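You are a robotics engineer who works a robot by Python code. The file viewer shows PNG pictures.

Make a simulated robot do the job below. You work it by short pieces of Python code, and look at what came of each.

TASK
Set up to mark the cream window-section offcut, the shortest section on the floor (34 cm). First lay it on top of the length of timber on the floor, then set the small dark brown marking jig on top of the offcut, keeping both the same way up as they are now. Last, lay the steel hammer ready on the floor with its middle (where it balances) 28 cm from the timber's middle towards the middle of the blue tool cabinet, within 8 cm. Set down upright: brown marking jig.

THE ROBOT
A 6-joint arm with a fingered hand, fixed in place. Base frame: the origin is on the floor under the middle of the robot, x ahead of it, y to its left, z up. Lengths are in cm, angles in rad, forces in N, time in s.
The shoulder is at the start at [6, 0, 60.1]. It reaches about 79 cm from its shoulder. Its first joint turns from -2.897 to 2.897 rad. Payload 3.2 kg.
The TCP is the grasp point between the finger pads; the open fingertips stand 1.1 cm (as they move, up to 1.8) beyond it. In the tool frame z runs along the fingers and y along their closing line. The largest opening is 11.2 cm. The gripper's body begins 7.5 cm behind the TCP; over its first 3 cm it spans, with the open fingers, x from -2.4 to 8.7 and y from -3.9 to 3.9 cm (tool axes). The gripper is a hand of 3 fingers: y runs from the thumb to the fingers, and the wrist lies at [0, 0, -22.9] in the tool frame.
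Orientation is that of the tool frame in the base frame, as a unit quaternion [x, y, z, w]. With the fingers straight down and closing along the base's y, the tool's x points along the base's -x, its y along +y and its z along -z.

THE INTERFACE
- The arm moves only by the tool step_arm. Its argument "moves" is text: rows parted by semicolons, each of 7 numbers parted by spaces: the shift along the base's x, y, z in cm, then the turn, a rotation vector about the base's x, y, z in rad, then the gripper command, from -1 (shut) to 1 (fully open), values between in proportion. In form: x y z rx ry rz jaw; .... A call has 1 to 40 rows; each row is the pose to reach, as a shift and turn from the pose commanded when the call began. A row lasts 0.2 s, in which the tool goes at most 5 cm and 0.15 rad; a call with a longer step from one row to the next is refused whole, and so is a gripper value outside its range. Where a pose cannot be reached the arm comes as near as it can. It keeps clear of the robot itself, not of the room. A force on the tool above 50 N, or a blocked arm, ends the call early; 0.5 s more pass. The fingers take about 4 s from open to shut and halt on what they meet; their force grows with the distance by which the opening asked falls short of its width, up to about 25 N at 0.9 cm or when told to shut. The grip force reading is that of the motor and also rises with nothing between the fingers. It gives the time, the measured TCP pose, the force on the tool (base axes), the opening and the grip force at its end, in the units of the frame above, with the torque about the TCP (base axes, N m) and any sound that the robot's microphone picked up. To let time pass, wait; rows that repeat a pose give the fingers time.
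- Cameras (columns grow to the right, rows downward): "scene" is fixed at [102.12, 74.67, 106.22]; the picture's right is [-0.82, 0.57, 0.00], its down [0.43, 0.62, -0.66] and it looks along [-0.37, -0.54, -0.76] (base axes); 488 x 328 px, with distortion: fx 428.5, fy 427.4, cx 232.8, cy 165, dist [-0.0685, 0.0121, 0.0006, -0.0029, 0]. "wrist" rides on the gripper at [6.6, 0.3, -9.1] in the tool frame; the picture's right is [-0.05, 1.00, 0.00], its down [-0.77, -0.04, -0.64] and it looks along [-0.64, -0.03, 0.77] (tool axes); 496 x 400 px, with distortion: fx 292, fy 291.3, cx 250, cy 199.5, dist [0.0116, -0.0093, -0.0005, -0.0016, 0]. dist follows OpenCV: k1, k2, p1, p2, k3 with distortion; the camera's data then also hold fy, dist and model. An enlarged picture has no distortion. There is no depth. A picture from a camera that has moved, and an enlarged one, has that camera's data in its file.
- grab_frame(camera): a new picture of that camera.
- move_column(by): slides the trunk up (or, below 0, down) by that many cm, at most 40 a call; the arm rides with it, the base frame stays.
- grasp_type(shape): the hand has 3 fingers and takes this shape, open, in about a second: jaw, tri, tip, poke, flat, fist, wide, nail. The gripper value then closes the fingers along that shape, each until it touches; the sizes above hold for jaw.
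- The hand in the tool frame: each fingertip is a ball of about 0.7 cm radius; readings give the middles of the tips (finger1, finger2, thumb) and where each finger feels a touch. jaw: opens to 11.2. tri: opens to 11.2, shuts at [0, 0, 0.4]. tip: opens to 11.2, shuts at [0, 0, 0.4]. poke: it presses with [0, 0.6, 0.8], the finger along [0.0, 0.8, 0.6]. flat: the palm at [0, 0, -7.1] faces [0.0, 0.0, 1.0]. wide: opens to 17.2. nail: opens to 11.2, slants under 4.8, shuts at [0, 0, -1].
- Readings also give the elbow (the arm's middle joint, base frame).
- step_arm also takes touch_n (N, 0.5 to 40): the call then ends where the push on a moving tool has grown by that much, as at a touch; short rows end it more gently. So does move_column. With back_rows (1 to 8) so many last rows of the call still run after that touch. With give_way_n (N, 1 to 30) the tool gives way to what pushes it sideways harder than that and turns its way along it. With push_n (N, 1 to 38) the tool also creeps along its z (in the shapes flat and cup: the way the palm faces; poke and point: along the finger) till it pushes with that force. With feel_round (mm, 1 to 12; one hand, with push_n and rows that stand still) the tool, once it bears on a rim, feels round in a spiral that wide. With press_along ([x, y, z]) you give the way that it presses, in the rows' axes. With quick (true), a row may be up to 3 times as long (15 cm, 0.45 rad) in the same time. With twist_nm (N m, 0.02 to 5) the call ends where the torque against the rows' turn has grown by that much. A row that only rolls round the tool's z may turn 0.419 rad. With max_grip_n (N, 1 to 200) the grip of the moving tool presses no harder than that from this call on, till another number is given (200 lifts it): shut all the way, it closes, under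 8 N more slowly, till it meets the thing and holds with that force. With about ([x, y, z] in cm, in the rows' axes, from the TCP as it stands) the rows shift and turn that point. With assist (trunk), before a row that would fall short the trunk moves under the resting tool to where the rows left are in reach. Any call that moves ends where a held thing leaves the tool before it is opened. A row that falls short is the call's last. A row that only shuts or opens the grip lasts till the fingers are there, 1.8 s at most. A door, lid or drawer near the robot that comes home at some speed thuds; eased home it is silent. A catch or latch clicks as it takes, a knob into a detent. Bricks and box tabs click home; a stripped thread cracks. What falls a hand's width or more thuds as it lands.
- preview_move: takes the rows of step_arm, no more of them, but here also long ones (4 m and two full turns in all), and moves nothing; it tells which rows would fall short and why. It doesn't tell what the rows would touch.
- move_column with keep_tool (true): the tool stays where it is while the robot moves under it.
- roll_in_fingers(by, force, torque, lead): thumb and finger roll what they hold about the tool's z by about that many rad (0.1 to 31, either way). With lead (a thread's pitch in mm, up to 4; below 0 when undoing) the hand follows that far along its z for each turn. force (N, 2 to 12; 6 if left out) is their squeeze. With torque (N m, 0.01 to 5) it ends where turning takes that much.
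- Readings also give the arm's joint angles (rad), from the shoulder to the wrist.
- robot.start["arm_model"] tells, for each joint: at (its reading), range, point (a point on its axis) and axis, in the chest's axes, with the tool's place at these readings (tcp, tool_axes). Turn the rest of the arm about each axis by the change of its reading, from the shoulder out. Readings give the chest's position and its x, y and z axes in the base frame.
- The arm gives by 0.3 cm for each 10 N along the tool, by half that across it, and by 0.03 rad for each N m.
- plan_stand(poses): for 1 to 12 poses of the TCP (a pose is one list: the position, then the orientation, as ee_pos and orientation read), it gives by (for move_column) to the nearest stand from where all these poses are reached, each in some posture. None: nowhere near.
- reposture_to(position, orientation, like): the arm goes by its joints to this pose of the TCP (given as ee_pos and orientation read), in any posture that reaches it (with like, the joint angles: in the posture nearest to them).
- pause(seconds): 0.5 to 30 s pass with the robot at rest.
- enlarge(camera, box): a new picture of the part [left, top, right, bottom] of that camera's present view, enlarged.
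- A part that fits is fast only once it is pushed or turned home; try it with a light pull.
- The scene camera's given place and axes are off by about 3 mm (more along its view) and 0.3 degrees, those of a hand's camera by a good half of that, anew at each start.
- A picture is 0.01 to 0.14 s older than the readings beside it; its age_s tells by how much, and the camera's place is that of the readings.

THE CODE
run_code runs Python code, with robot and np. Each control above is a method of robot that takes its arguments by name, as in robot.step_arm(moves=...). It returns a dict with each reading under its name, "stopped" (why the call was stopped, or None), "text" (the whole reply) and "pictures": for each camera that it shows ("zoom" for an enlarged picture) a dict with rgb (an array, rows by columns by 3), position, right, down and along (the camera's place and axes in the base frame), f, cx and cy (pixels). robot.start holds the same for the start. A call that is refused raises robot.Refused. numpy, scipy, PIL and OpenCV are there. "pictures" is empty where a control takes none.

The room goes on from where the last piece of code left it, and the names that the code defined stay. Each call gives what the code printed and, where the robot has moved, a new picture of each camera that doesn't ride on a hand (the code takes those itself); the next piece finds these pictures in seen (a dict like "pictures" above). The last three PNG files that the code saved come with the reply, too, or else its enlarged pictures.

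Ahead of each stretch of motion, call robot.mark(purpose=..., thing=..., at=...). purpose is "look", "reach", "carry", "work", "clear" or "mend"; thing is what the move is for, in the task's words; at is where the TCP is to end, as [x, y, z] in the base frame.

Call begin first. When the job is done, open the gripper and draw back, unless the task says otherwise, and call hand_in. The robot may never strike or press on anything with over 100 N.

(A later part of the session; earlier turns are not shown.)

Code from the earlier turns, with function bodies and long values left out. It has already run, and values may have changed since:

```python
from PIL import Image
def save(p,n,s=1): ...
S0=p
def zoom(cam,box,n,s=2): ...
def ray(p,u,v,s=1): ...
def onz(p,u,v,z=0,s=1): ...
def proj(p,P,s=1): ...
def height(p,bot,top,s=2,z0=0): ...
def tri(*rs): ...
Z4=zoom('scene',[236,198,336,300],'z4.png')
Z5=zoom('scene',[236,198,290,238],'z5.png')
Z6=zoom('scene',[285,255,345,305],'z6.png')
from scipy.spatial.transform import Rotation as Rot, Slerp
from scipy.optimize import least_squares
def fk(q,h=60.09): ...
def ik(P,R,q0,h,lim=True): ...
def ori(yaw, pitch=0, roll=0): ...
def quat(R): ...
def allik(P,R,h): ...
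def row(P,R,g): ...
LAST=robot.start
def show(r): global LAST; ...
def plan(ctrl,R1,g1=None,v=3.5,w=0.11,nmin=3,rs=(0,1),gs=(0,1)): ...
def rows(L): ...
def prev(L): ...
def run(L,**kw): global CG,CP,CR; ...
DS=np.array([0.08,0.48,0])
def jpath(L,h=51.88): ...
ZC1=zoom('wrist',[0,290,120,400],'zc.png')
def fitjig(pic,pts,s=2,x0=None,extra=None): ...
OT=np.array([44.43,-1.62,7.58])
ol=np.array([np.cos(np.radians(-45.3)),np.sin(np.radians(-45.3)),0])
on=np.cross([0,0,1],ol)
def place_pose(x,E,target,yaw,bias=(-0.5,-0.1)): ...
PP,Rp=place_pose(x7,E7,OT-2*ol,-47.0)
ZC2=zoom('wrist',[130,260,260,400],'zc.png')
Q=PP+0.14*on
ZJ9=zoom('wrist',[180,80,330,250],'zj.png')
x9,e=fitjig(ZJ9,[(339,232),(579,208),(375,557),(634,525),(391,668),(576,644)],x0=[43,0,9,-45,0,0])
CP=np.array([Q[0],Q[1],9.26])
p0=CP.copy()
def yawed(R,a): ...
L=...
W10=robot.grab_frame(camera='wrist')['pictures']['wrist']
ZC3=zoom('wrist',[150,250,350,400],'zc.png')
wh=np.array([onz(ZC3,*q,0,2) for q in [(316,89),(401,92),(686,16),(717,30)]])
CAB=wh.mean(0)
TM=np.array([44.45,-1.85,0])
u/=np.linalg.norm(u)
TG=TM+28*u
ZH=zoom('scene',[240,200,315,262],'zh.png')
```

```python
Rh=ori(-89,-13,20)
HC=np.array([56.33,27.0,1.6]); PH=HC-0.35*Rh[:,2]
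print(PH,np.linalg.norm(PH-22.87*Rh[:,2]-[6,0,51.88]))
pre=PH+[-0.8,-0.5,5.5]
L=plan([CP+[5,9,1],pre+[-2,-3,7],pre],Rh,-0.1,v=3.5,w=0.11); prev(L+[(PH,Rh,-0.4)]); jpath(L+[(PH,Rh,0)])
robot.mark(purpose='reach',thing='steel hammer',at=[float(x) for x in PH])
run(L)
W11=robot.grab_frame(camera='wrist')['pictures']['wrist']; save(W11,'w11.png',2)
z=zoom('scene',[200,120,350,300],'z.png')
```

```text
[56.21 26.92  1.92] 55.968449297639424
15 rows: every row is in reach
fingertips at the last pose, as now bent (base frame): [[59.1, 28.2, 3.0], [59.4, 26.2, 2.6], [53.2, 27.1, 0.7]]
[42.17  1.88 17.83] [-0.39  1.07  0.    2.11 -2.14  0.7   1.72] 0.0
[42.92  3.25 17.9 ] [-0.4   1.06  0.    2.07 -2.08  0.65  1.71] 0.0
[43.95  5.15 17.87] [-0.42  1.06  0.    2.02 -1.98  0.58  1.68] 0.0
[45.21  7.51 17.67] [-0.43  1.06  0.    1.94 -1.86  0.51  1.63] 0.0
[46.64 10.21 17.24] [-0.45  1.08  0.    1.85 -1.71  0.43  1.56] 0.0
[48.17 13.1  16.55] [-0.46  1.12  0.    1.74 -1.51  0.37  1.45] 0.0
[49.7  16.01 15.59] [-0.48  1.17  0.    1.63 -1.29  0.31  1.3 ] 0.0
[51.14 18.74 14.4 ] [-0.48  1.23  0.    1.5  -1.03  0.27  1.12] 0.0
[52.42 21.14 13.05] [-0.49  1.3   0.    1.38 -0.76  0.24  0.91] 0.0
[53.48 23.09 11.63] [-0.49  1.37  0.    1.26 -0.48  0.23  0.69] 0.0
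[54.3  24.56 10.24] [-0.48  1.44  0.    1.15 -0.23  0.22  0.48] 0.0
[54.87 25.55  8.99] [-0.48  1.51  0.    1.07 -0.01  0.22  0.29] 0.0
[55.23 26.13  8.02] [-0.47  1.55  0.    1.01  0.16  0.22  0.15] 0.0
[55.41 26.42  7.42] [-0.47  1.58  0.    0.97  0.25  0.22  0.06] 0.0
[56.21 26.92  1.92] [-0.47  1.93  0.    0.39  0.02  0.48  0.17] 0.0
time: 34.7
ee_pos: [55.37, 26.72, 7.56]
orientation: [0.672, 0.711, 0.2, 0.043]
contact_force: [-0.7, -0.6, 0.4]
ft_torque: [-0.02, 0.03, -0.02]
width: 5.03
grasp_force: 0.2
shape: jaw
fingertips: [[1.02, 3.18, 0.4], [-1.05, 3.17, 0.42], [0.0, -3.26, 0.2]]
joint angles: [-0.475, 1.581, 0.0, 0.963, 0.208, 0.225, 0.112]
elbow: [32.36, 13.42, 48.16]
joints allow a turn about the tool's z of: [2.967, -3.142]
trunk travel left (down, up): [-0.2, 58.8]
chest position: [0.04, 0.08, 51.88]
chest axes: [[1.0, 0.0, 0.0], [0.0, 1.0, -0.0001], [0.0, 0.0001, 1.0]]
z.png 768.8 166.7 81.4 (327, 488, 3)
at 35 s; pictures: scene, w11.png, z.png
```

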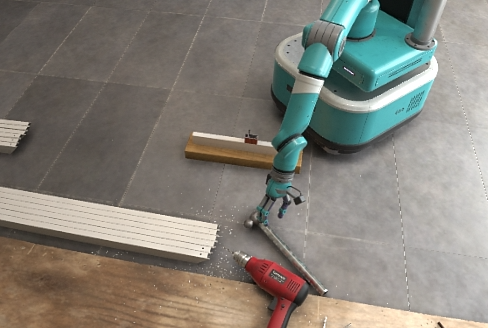

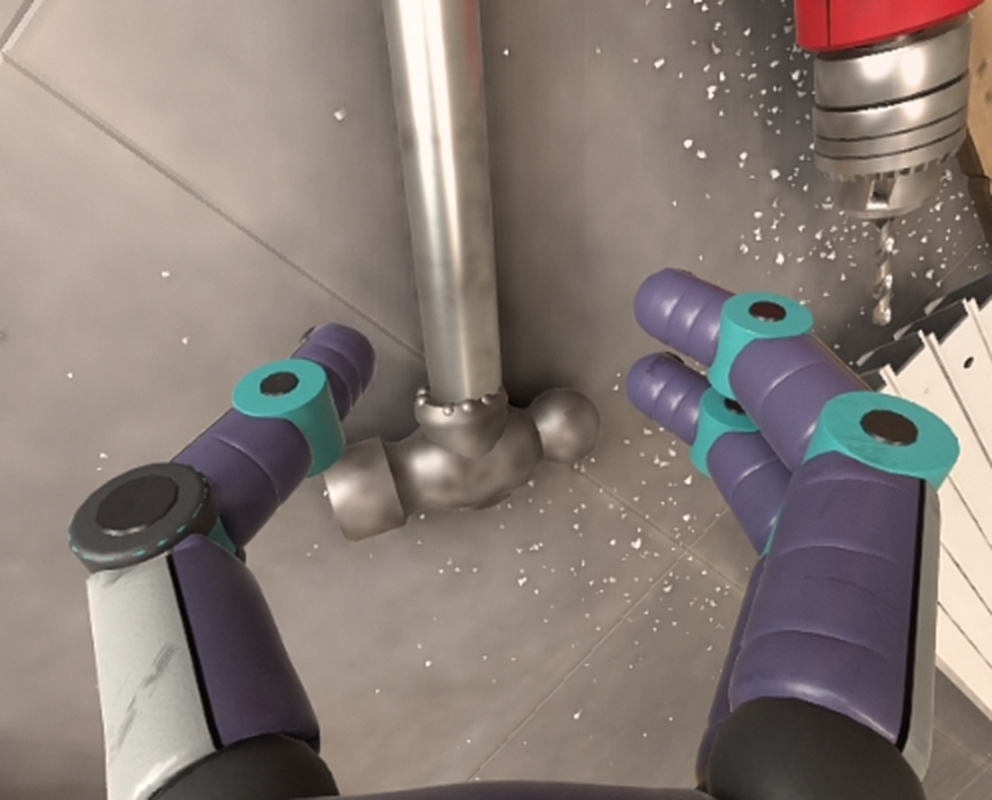

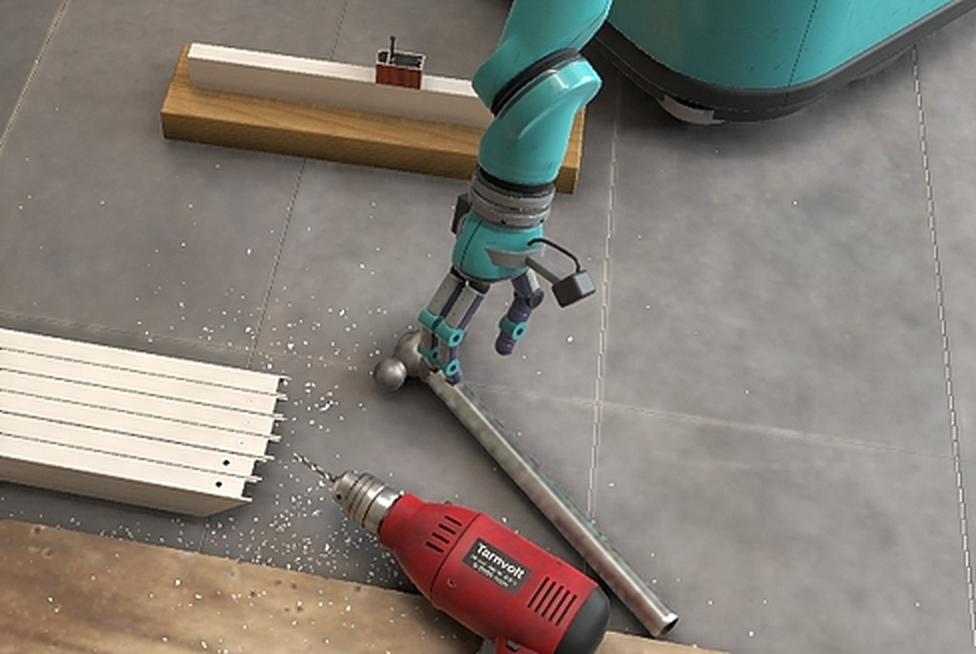

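```python
# local scene offset from floor features seen in both
for a_,b_ in [((5,57),(786,339)),((339,114),(559,424)),((165,274),(616,244))]:
    print(onz(W11,*a_,0,2)-onz(ZH,*b_,0,2))
D2=onz(W11,339,114,0,2)-onz(ZH,559,424,0,2)
ZHs=dict(ZH); ZHs['position']=ZH['position']+D2
print('ball',tri(ray(W11,564,425,2),ray(ZHs,181,249,2)))
rs_=[ray(W11,*q,2) for q in [(383,5),(480,5),(406,200),(491,200),(426,380),(501,380)]]+[ray(ZHs,*q,2) for q in [(289,270),(356,222),(628,650),(753,650)]]
def f(x):
    p=np.array([x[0],27,x[1]]); d=np.array([x[2],1,-0.015]); d/=np.linalg.norm(d)
    return [abs((o-p)@np.cross(d,e))/np.linalg.norm(np.cross(d,e))-x[3] for o,e in rs_]
s=least_squares(f,[56.3,1.6,-0.017,1.2]); print(s.x,np.degrees(s.x[2]),s.fun)
```

```text
[0.07 0.1  0.  ]
[0.02 0.27 0.  ]
[0.03 0.25 0.  ]
ball (array([59.66, 21.38,  1.65]), [0.01, 0.01])
[56.25  1.54 -0.03  1.14] -1.4641300800166357 [-0.07  0.02 -0.03 -0.01  0.04 -0.05  0.02 -0.03  0.03  0.09]
at 35 s; pictures: none, as the robot has not moved
```

```python
HC=np.array([56.33,26.85,1.45]); PH=HC-0.35*Rh[:,2]
robot.mark(purpose='reach',thing='steel hammer',at=[float(x) for x in PH])
L=plan([PH+[0,0,2.5],PH],Rh,-0.38,v=1.3,nmin=6); prev(L)
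r=run(L,touch_n=5)
if not r['stopped']:
    PH2=PH+[0,0,-0.15]
    run([(PH2,Rh,-0.5),(PH2,Rh,-1.0)],max_grip_n=200)
W12=robot.grab_frame(camera='wrist')['pictures']['wrist']; save(W12,'w12.png',2)
z=zoom('scene',[235,190,315,255],'z.png')
```

```text
7 rows: every row is in reach
fingertips at the last pose, as now bent (base frame): [[59.1, 28.0, 2.8], [59.4, 26.1, 2.4], [53.2, 26.9, 0.5]]
time: 37.5
ee_pos: [56.17, 26.92, 2.06]
orientation: [0.672, 0.711, 0.2, 0.043]
contact_force: [0.1, 0.7, 2.9]
ft_torque: [-0.03, 0.07, -0.03]
width: 3.49
grasp_force: 0.0
shape: jaw
fingertips: [[1.11, 2.51, 0.28], [-0.91, 2.36, 0.51], [-0.04, -2.38, 0.28]]
touch: [-, -, [-0.52, -2.72, 1.1]]
joint angles: [-0.471, 1.923, 0.0, 0.403, 0.014, 0.473, 0.182]
elbow: [29.64, 12.15, 38.68]
joints allow a turn about the tool's z of: [2.793, -3.142]
trunk travel left (down, up): [-0.2, 58.8]
chest position: [0.03, 0.08, 51.89]
chest axes: [[1.0, 0.0001, 0.0002], [-0.0001, 1.0, 0.0], [-0.0002, 0.0, 1.0]]
time: 38.8
ee_pos: [56.25, 26.86, 1.83]
orientation: [0.672, 0.712, 0.2, 0.043]
contact_force: [-1.3, -0.9, -0.6]
ft_torque: [-0.03, 0.01, 0.01]
width: 2.37
grasp_force: 24.9
shape: jaw
fingertips: [[1.02, 1.53, 0.35], [-0.97, 1.63, 0.28], [0.05, -1.52, 0.16]]
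touch: [[0.98, 1.06, 0.34], [-0.98, 1.21, 0.27], [-0.07, -1.06, 0.33]]
joint angles: [-0.471, 1.948, 0.0, 0.361, 0.002, 0.494, 0.183]
elbow: [29.42, 11.83, 37.78]
joints allow a turn about the tool's z of: [2.793, -3.142]
trunk travel left (down, up): [-0.2, 58.8]
chest position: [0.04, 0.09, 51.88]
chest axes: [[1.0, -0.0001, 0.0], [0.0001, 1.0, -0.0001], [0.0, 0.0001, 1.0]]
z.png 2133.7 32.2 -124.9 (327, 488, 3)
at 39 s; pictures: scene, w12.png, z.png
```

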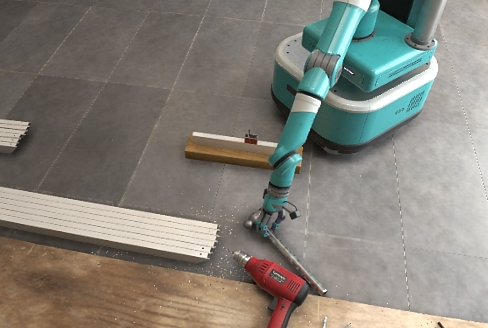

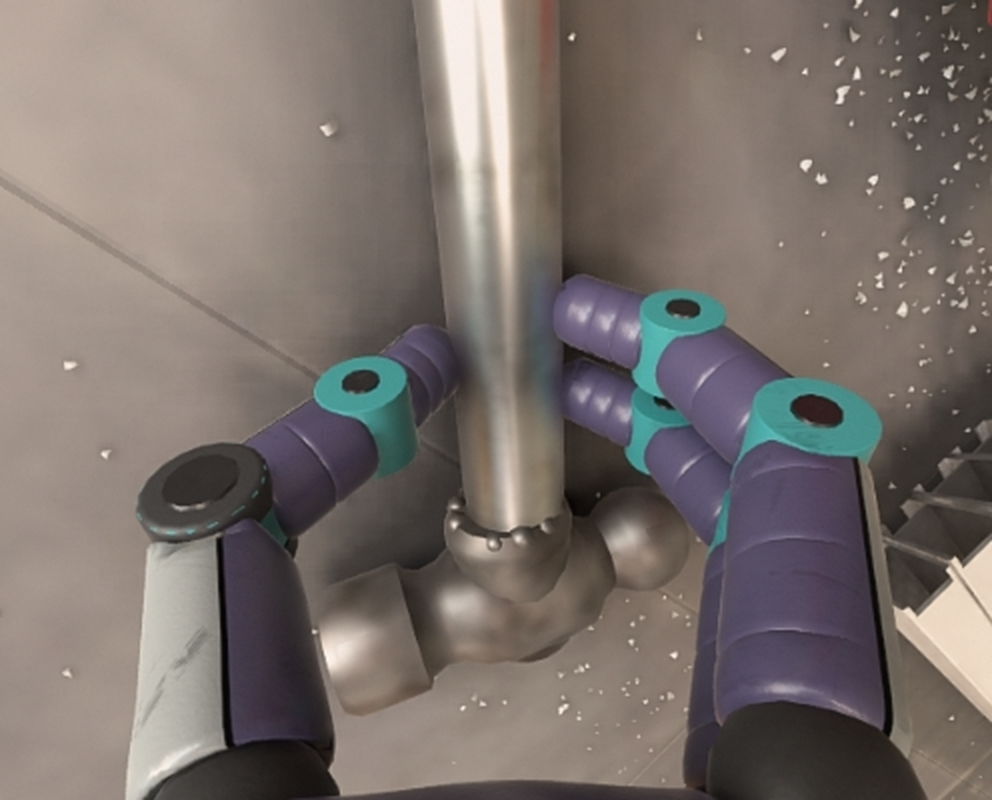

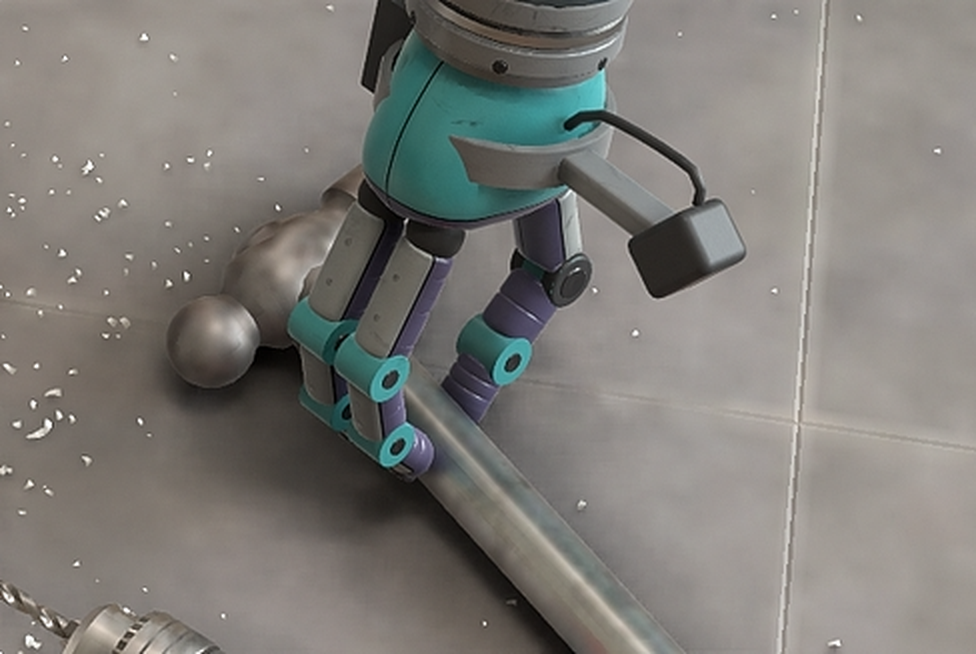

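```python
robot.mark(purpose='carry',thing='steel hammer',at=[float(TG[0]),float(TG[1]),1.9])
L=[(PH2+[-0.2*z,-0.05*z,z],Rh,-1.0) for z in (0.3,0.8,1.5,2.4,3.2)]
r=run(L)
F=np.array(r['contact_force']);M=np.array(r['ft_torque']); print('com offset',100*M[0]/F[2],-100*M[1]/F[2])
W13=robot.grab_frame(camera='wrist')['pictures']['wrist']; save(W13,'w13.png',2)
ZH13=zoom('scene',[230,180,345,305],'z.png')
```

```text
time: 40.2
ee_pos: [55.69, 26.73, 4.9]
orientation: [0.672, 0.711, 0.201, 0.044]
contact_force: [0.7, 0.9, 0.0]
ft_torque: [0.0, 0.02, -0.03]
width: 0.52
grasp_force: 0.1
shape: jaw
fingertips: [[1.02, 0.48, 0.15], [-1.05, 0.33, 0.16], [0.04, -0.02, -0.12]]
joint angles: [-0.475, 1.702, 0.0, 0.796, 0.148, 0.274, 0.147]
elbow: [31.53, 13.31, 44.85]
joints allow a turn about the tool's z of: [2.793, -3.142]
trunk travel left (down, up): [-0.2, 58.8]
chest position: [0.04, 0.08, 51.88]
chest axes: [[1.0, 0.0, 0.0], [0.0, 1.0, -0.0001], [0.0, 0.0001, 1.0]]
stopped in row 5: the held thing left the tool; the commanded pose is now the measured one
code28:5: RuntimeWarning: invalid value encountered in scalar divide
  F=np.array(r['contact_force']);M=np.array(r['ft_torque']); print('com offset',100*M[0]/F[2],-100*M[1]/F[2])
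code28:5: RuntimeWarning: divide by zero encountered in scalar divide
  F=np.array(r['contact_force']);M=np.array(r['ft_torque']); print('com offset',100*M[0]/F[2],-100*M[1]/F[2])
com offset nan -inf
z.png 1103.8 100.8 -38.8 (327, 488, 3)
at 40 s; pictures: scene, w13.png, z.png
```

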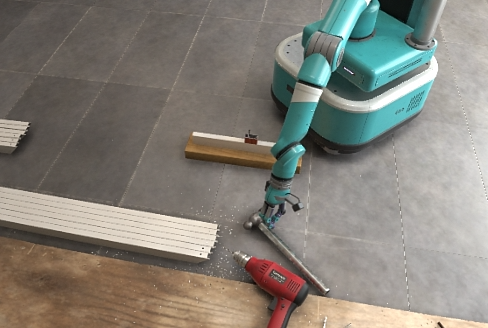

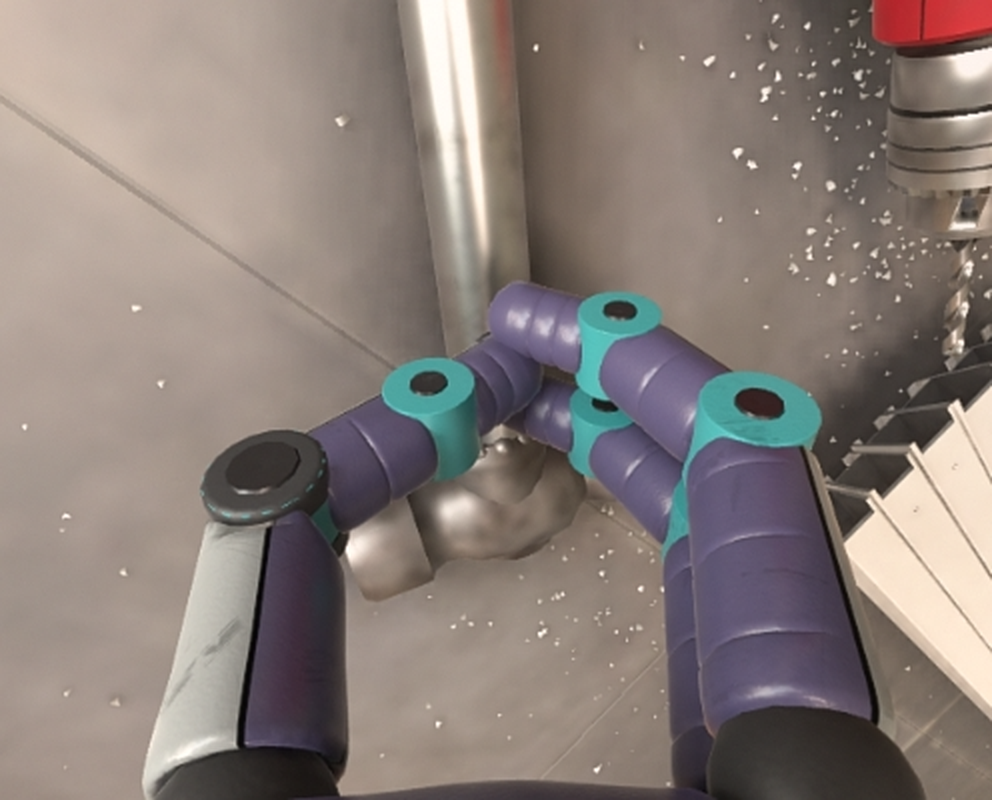

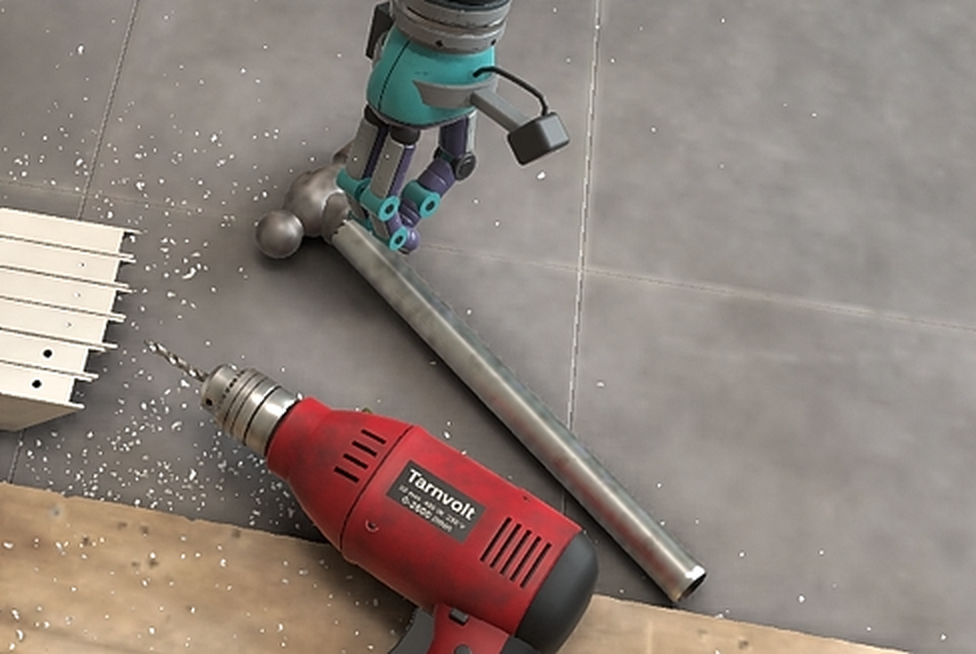

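```python
ZH12=z
Z5b=zoom('scene',[236,198,290,238],'z5.png'); Z6b=zoom('scene',[285,255,345,305],'z6.png')
def ov(a,b,n):
    A=a['rgb'].astype(float).mean(2);B=b['rgb'].astype(float).mean(2)
    Image.fromarray(np.dstack([A,B,B]).astype(np.uint8)).resize((976,654),Image.LANCZOS).save(n)
ov(Z5,Z5b,'o1.png');ov(Z6,Z6b,'o2.png')
zc=robot.enlarge(camera='scene',box=[235,190,315,255])['pictures']['zoom']; ov(ZH12,zc,'o3.png')
print('ball before',onz(Z5,248,419,1.65,2),'gripped',onz(ZH12,212,341,1.65,2),'after',onz(ZH13,279,233,1.65,2))
print('handle before',onz(ZH,690,650,1.4,2),'gripped',onz(ZH12,626,650,1.4,2))
print('end',onz(Z4,736,608,1.2,2),onz(ZH13,694,586,1.2,2))
```

```text
z5.png 3469.6 -1.7 -267.8 (327, 488, 3)
z6.png 2723.7 -285.0 -576.2 (327, 488, 3)
ball before [59.66 21.1   1.65] gripped [59.9  21.08  1.65] after [60.05 21.36  1.65]
handle before [55.92 38.47  1.4 ] gripped [56.33 35.55  1.4 ]
end [55.65 49.57  1.2 ] [55.03 49.77  1.2 ]
at 40 s; pictures: o1.png, o2.png, o3.png
```

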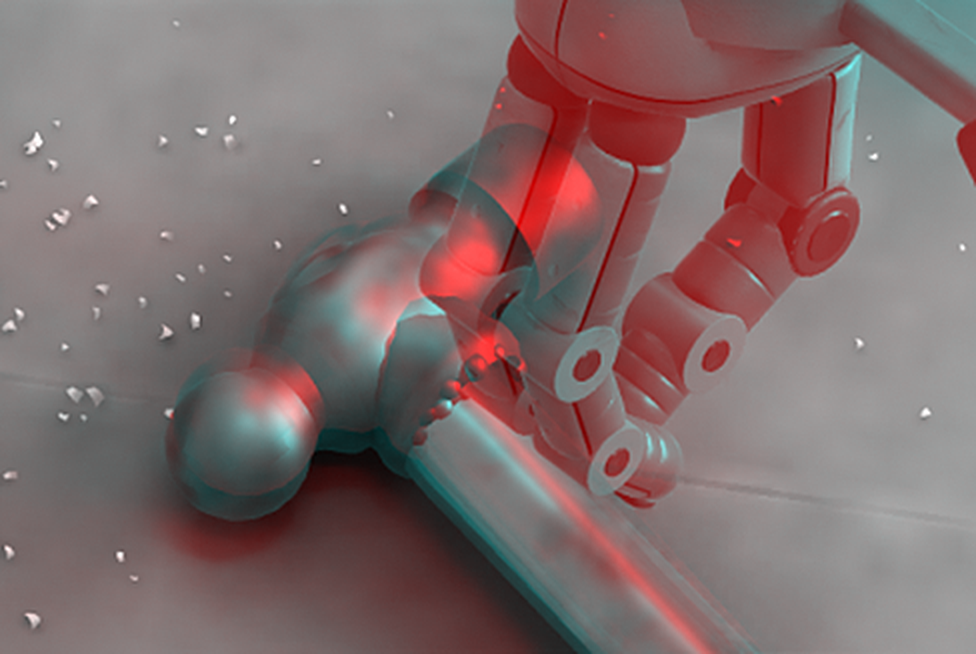

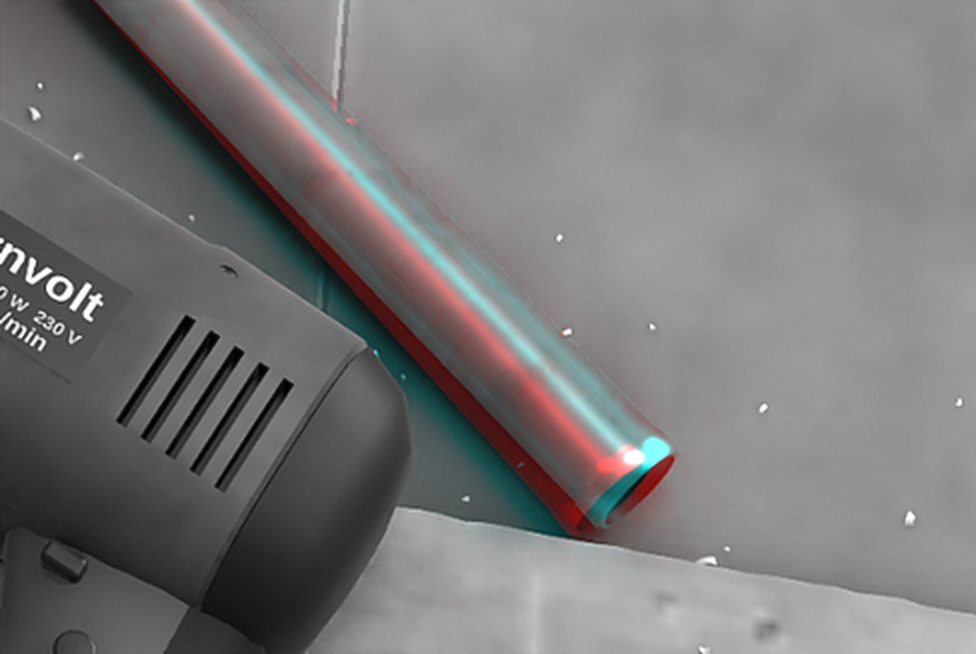

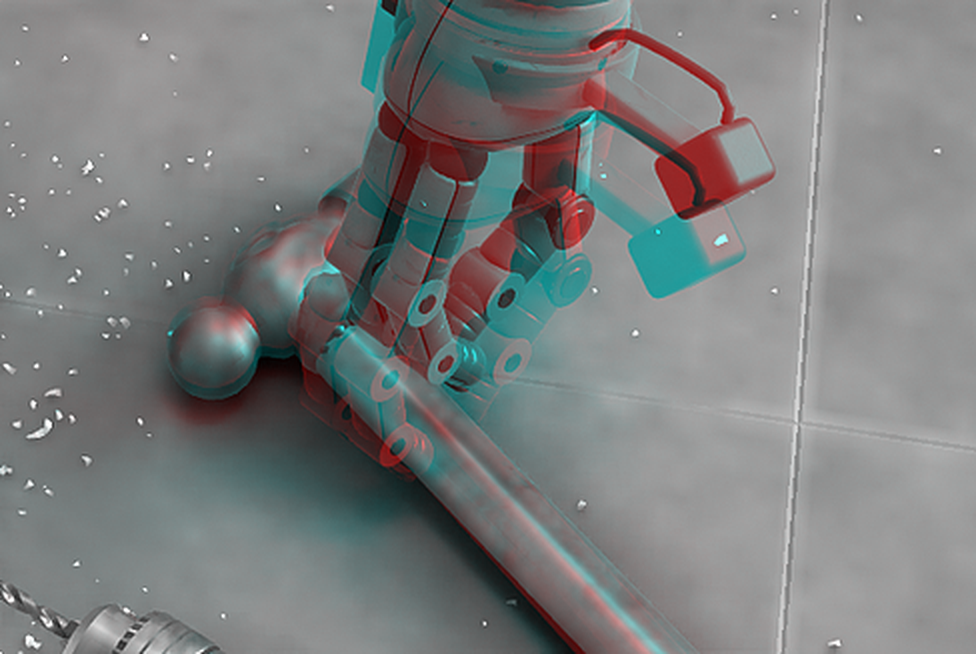

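```python
print([onz(W13,*q,1.55,2) for q in [(456,5),(482,270),(505,440)]])
robot.mark(purpose='mend',thing='steel hammer',at=[51.2,26.0,1.4])
A=np.array([56.4,26.05,1.9])
L=[(np.array([56.0,26.4,4.7]),Rh,-0.7),(np.array([56.2,26.2,4.5]),Rh,-0.55),(np.array([56.3,26.1,4.3]),Rh,-0.4),(np.array([56.35,26.05,4.1]),Rh,-0.35),(np.array([56.4,26.05,3.8]),Rh,-0.35),
   (A+[0,0,1.4],Rh,-0.35),(A+[0,0,0.9],Rh,-0.35),(A+[0,0,0.4],Rh,-0.38),(A,Rh,-0.45)]
prev(L); r=run(L,touch_n=5)
if not r['stopped']:
    A2=A+[0,0,-0.25]
    run([(A2,Rh,-0.55),(A2,Rh,-1.0)],max_grip_n=9)
W14=robot.grab_frame(camera='wrist')['pictures']['wrist']; save(W14,'w14.png',2)
```

```text
[array([56.18, 33.07,  1.55]), array([56.46, 27.84,  1.55]), array([56.91, 23.08,  1.55])]
9 rows: every row is in reach
fingertips at the last pose, as now bent (base frame): [[56.8, 27.1, 2.1], [56.9, 25.2, 1.6], [56.2, 26.1, 1.9]]
time: 42.8
ee_pos: [56.3, 26.11, 2.08]
orientation: [0.672, 0.712, 0.2, 0.042]
contact_force: [-0.8, 0.2, -0.2]
ft_torque: [0.01, -0.02, 0.01]
width: 2.5
grasp_force: 9.6
shape: jaw
fingertips: [[1.1, 1.62, 0.3], [-0.95, 1.71, 0.32], [-0.01, -1.57, 0.25]]
touch: [[0.82, 1.0, 0.41], [-1.03, 1.17, 0.42], [0.04, -1.12, 0.33]]
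joint angles: [-0.456, 1.89, 0.0, 0.483, 0.056, 0.422, 0.152]
elbow: [30.19, 11.56, 39.65]
joints allow a turn about the tool's z of: [2.793, -3.142]
trunk travel left (down, up): [-0.2, 58.8]
chest position: [0.04, 0.09, 51.87]
chest axes: [[1.0, 0.0001, 0.0], [-0.0001, 1.0, -0.0001], [0.0, 0.0001, 1.0]]
stopped in row 9: the force on the tool changed by as much as was asked; the commanded pose now lies on the row's line, as far along as the tool got
at 43 s; pictures: scene, w14.png
```

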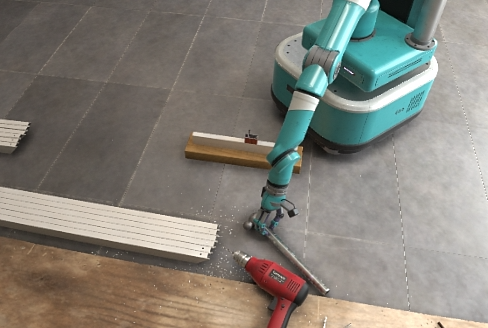

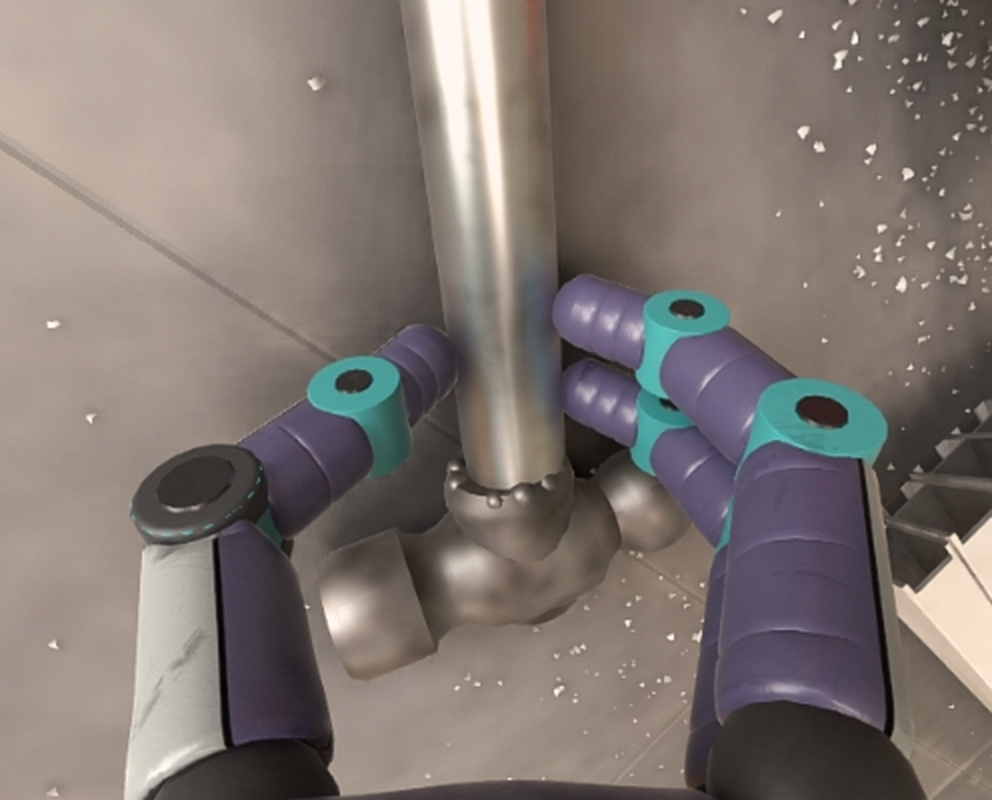

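```python
CP=np.array([56.4,26.05,2.08]); CR=Rh.copy()
def dragrow(s):
    return (np.array([56.4-5.4*s,26.05,1.78-0.45*s]),ori(-87.5,-13,20-16*s),-1.0)
L=[(np.array([56.35,26.05,1.95]),ori(-88.5,-13,20),-1.0)]+[dragrow(s) for s in (0.05,0.13,0.22,0.31,0.4,0.48)]
prev(L+[dragrow(.7),dragrow(1)]); r=run(L,max_grip_n=3,touch_n=20)
W15=robot.grab_frame(camera='wrist')['pictures']['wrist']; save(W15,'w15.png',2)
ZH15=zoom('scene',[230,180,345,305],'z.png')
```

```text
9 rows: every row is in reach
fingertips at the last pose, as now bent (base frame): [[52.5, 27.2, 1.4], [52.7, 25.3, 1.0], [49.4, 26.1, 1.1]]
time: 44.6
ee_pos: [53.96, 26.14, 1.75]
orientation: [0.674, 0.722, 0.157, -0.006]
contact_force: [4.2, -0.2, 5.0]
ft_torque: [0.0, -0.04, 0.0]
width: 2.16
grasp_force: 2.8
shape: jaw
fingertips: [[1.0, 1.81, 0.35], [-1.06, 1.79, 0.42], [-0.04, -1.7, 0.28]]
touch: [[0.92, 1.28, 0.65], [-0.98, 1.33, 0.28], [-0.03, -1.04, 0.44]]
joint angles: [-0.447, 1.888, 0.0, 0.459, 0.101, 0.597, 0.021]
elbow: [30.38, 11.82, 39.55]
joints allow a turn about the tool's z of: [2.967, -2.967]
trunk travel left (down, up): [-0.2, 58.8]
chest position: [0.03, 0.08, 51.88]
chest axes: [[1.0, -0.0001, 0.0004], [0.0001, 1.0, 0.0], [-0.0004, 0.0, 1.0]]
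z.png 1103.8 100.8 -38.8 (327, 488, 3)
at 45 s; pictures: scene, w15.png, z.png
```

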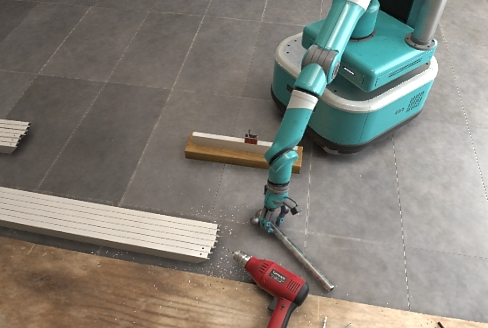

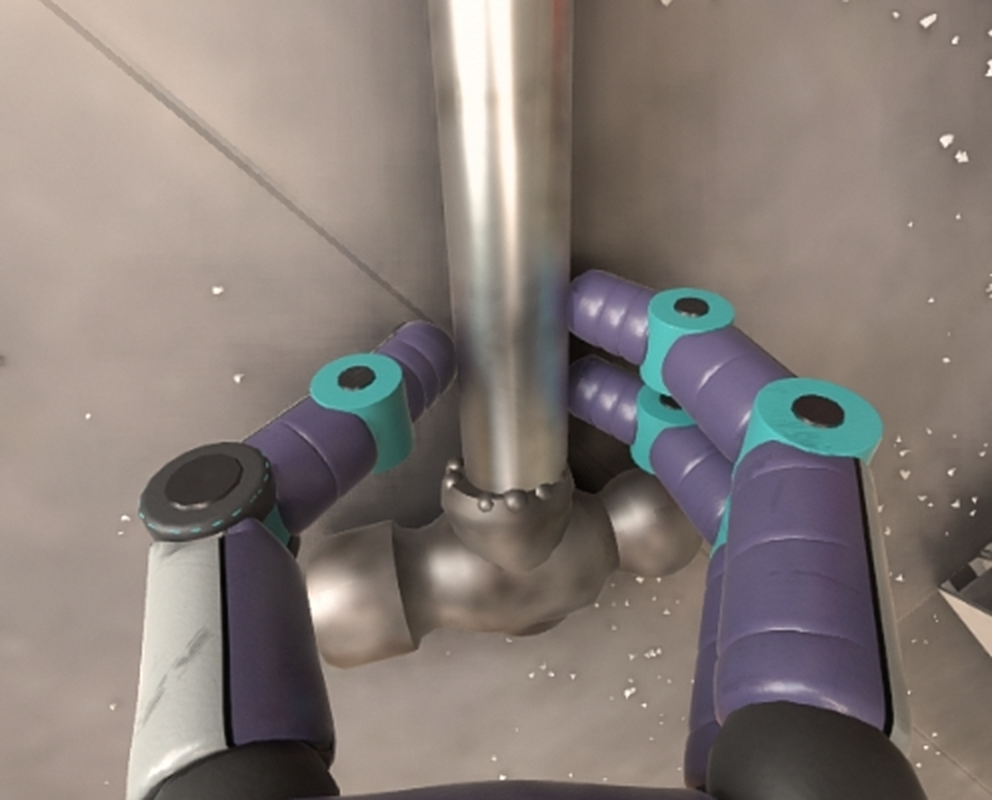

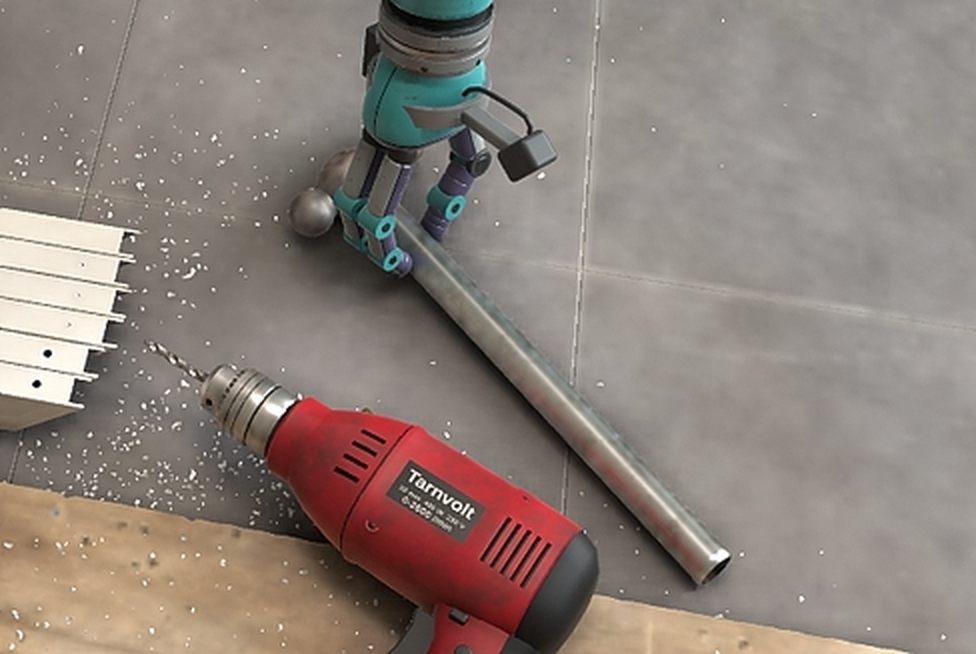

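```python
L=[dragrow(s) for s in (0.57,0.67,0.77,0.87,0.96,1.04)]
prev(L); r=run(L,touch_n=20)
W16=robot.grab_frame(camera='wrist')['pictures']['wrist']; save(W16,'w16.png',2)
ZH16=zoom('scene',[230,180,345,305],'z.png')
def tips():
    R=Rot.from_quat(LAST['orientation']).as_matrix(); print('tips',np.array(LAST['ee_pos'])+np.array(LAST['fingertips'])@R.T)
tips()
```

```text
6 rows: every row is in reach
fingertips at the last pose, as now bent (base frame): [[52.5, 27.2, 1.3], [52.6, 25.3, 0.9], [49.2, 26.1, 1.0]]
time: 46.3
ee_pos: [50.84, 26.05, 1.38]
orientation: [0.684, 0.72, 0.101, -0.059]
contact_force: [2.2, 0.2, 0.8]
ft_torque: [-0.02, 0.0, -0.01]
width: 2.03
grasp_force: 2.8
shape: jaw
fingertips: [[1.01, 1.63, 0.44], [-1.0, 1.69, 0.51], [-0.01, -1.68, 0.32]]
touch: [[1.03, 1.13, 0.42], [-1.02, 1.34, 0.29], [-0.02, -0.96, 0.24]]
joint angles: [-0.447, 1.932, 0.0, 0.356, 0.056, 0.843, -0.017]
elbow: [30.03, 11.66, 38.05]
joints allow a turn about the tool's z of: [2.967, -2.967]
trunk travel left (down, up): [-0.2, 58.8]
chest position: [0.04, 0.08, 51.88]
chest axes: [[1.0, 0.0, 0.0001], [0.0, 1.0, -0.0001], [-0.0001, 0.0001, 1.0]]
z.png 1103.8 100.8 -38.8 (327, 488, 3)
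tips [[52.43 27.2   1.28]
 [52.61 25.27  0.77]
 [49.18 26.04  0.96]]
at 46 s; pictures: scene, w16.png, z.png
```

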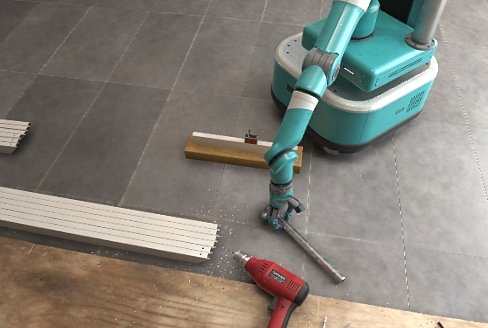

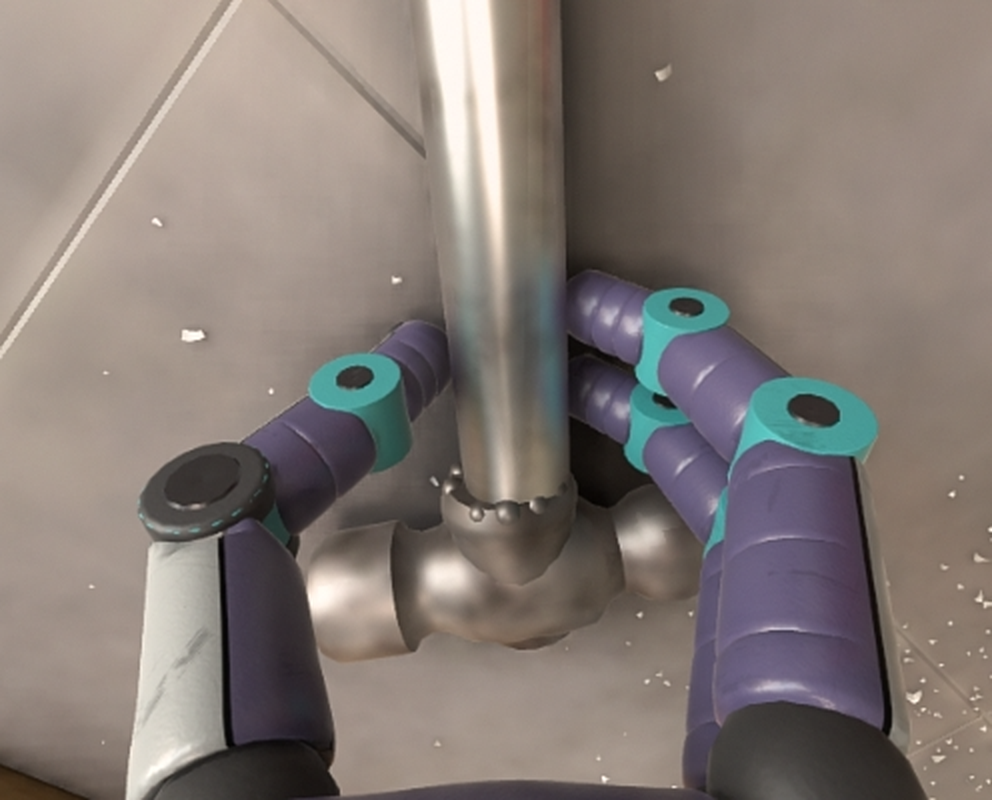

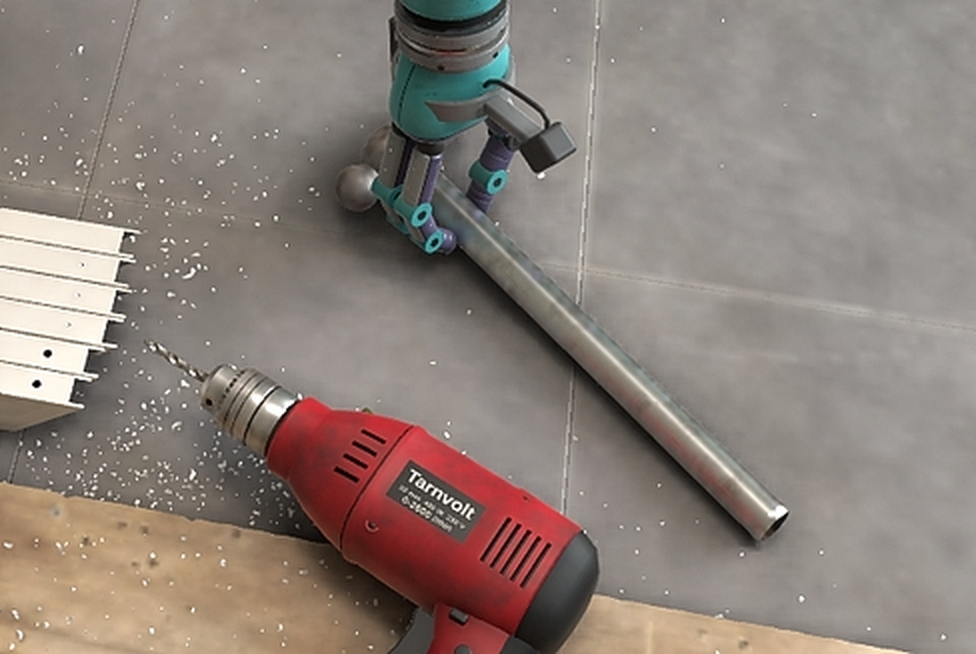

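```python
PG,RG=CP.copy(),CR.copy(); E16=(np.array(LAST['ee_pos']),Rot.from_quat(LAST['orientation']).as_matrix())
robot.mark(purpose='carry',thing='steel hammer',at=[56.0,-26.0,1.5])
L=[(PG,RG,-1.0),(PG,RG,-1.0),(PG,RG,-1.0)]
r=run(L,max_grip_n=200); tips()
if r['grasp_force']>15:
    r=run([(PG+[0,0,z],RG,-1.0) for z in (0.15,0.35,0.6,0.9,1.2)]); tips()
W17=robot.grab_frame(camera='wrist')['pictures']['wrist']; save(W17,'w17.png',2)
ZH17=zoom('scene',[230,180,345,305],'z.png'); ov(ZH16,ZH17,'o1.png')
```

```text
time: 47.2
ee_pos: [50.7, 26.1, 1.3]
orientation: [0.684, 0.72, 0.1, -0.058]
contact_force: [0.2, 0.3, 0.0]
mean force: [1.36, 0.6, 0.12]
ft_torque: [-0.03, -0.02, 0.0]
width: 1.96
grasp_force: 24.8
shape: jaw
fingertips: [[0.98, 1.59, 0.35], [-1.02, 1.45, 0.37], [0.04, -1.48, 0.17]]
touch: [[0.98, 1.17, 0.35], [-1.01, 1.24, 0.29], [0.13, -0.97, -0.07]]
joint angles: [-0.449, 1.936, 0.0, 0.353, 0.056, 0.843, -0.017]
elbow: [29.8, 11.23, 38.43]
joints allow a turn about the tool's z of: [2.967, -2.967]
trunk travel left (down, up): [-0.2, 58.8]
chest position: [0.04, 0.09, 51.88]
chest axes: [[1.0, 0.0, -0.0001], [0.0, 1.0, -0.0002], [0.0001, 0.0002, 1.0]]
tips [[52.25 27.2   1.28]
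 [52.22 25.25  0.81]
 [49.23 26.11  1.05]]
time: 48.8
ee_pos: [50.62, 26.14, 2.66]
orientation: [0.684, 0.72, 0.1, -0.058]
contact_force: [0.0, 0.7, -4.7]
ft_torque: [0.01, -0.01, 0.02]
width: 1.94
grasp_force: 25.7
shape: jaw
fingertips: [[0.98, 1.59, 0.35], [-1.04, 1.4, 0.39], [0.04, -1.48, 0.17]]
touch: [[0.96, 1.19, 0.25], [-0.95, 1.06, 0.09], [0.08, -0.99, -0.08]]
joint angles: [-0.449, 1.805, 0.0, 0.586, 0.126, 0.724, -0.033]
elbow: [31.04, 12.23, 41.58]
joints allow a turn about the tool's z of: [2.967, -2.967]
trunk travel left (down, up): [-0.2, 58.8]
chest position: [0.05, 0.09, 51.88]
chest axes: [[1.0, 0.0, -0.0003], [0.0, 1.0, -0.0003], [0.0003, 0.0003, 1.0]]
tips [[52.17 27.24  2.64]
 [52.1  25.28  2.14]
 [49.15 26.15  2.41]]
z.png 1103.8 100.8 -38.8 (327, 488, 3)
at 49 s; pictures: scene, w17.png, z.png, o1.png
```

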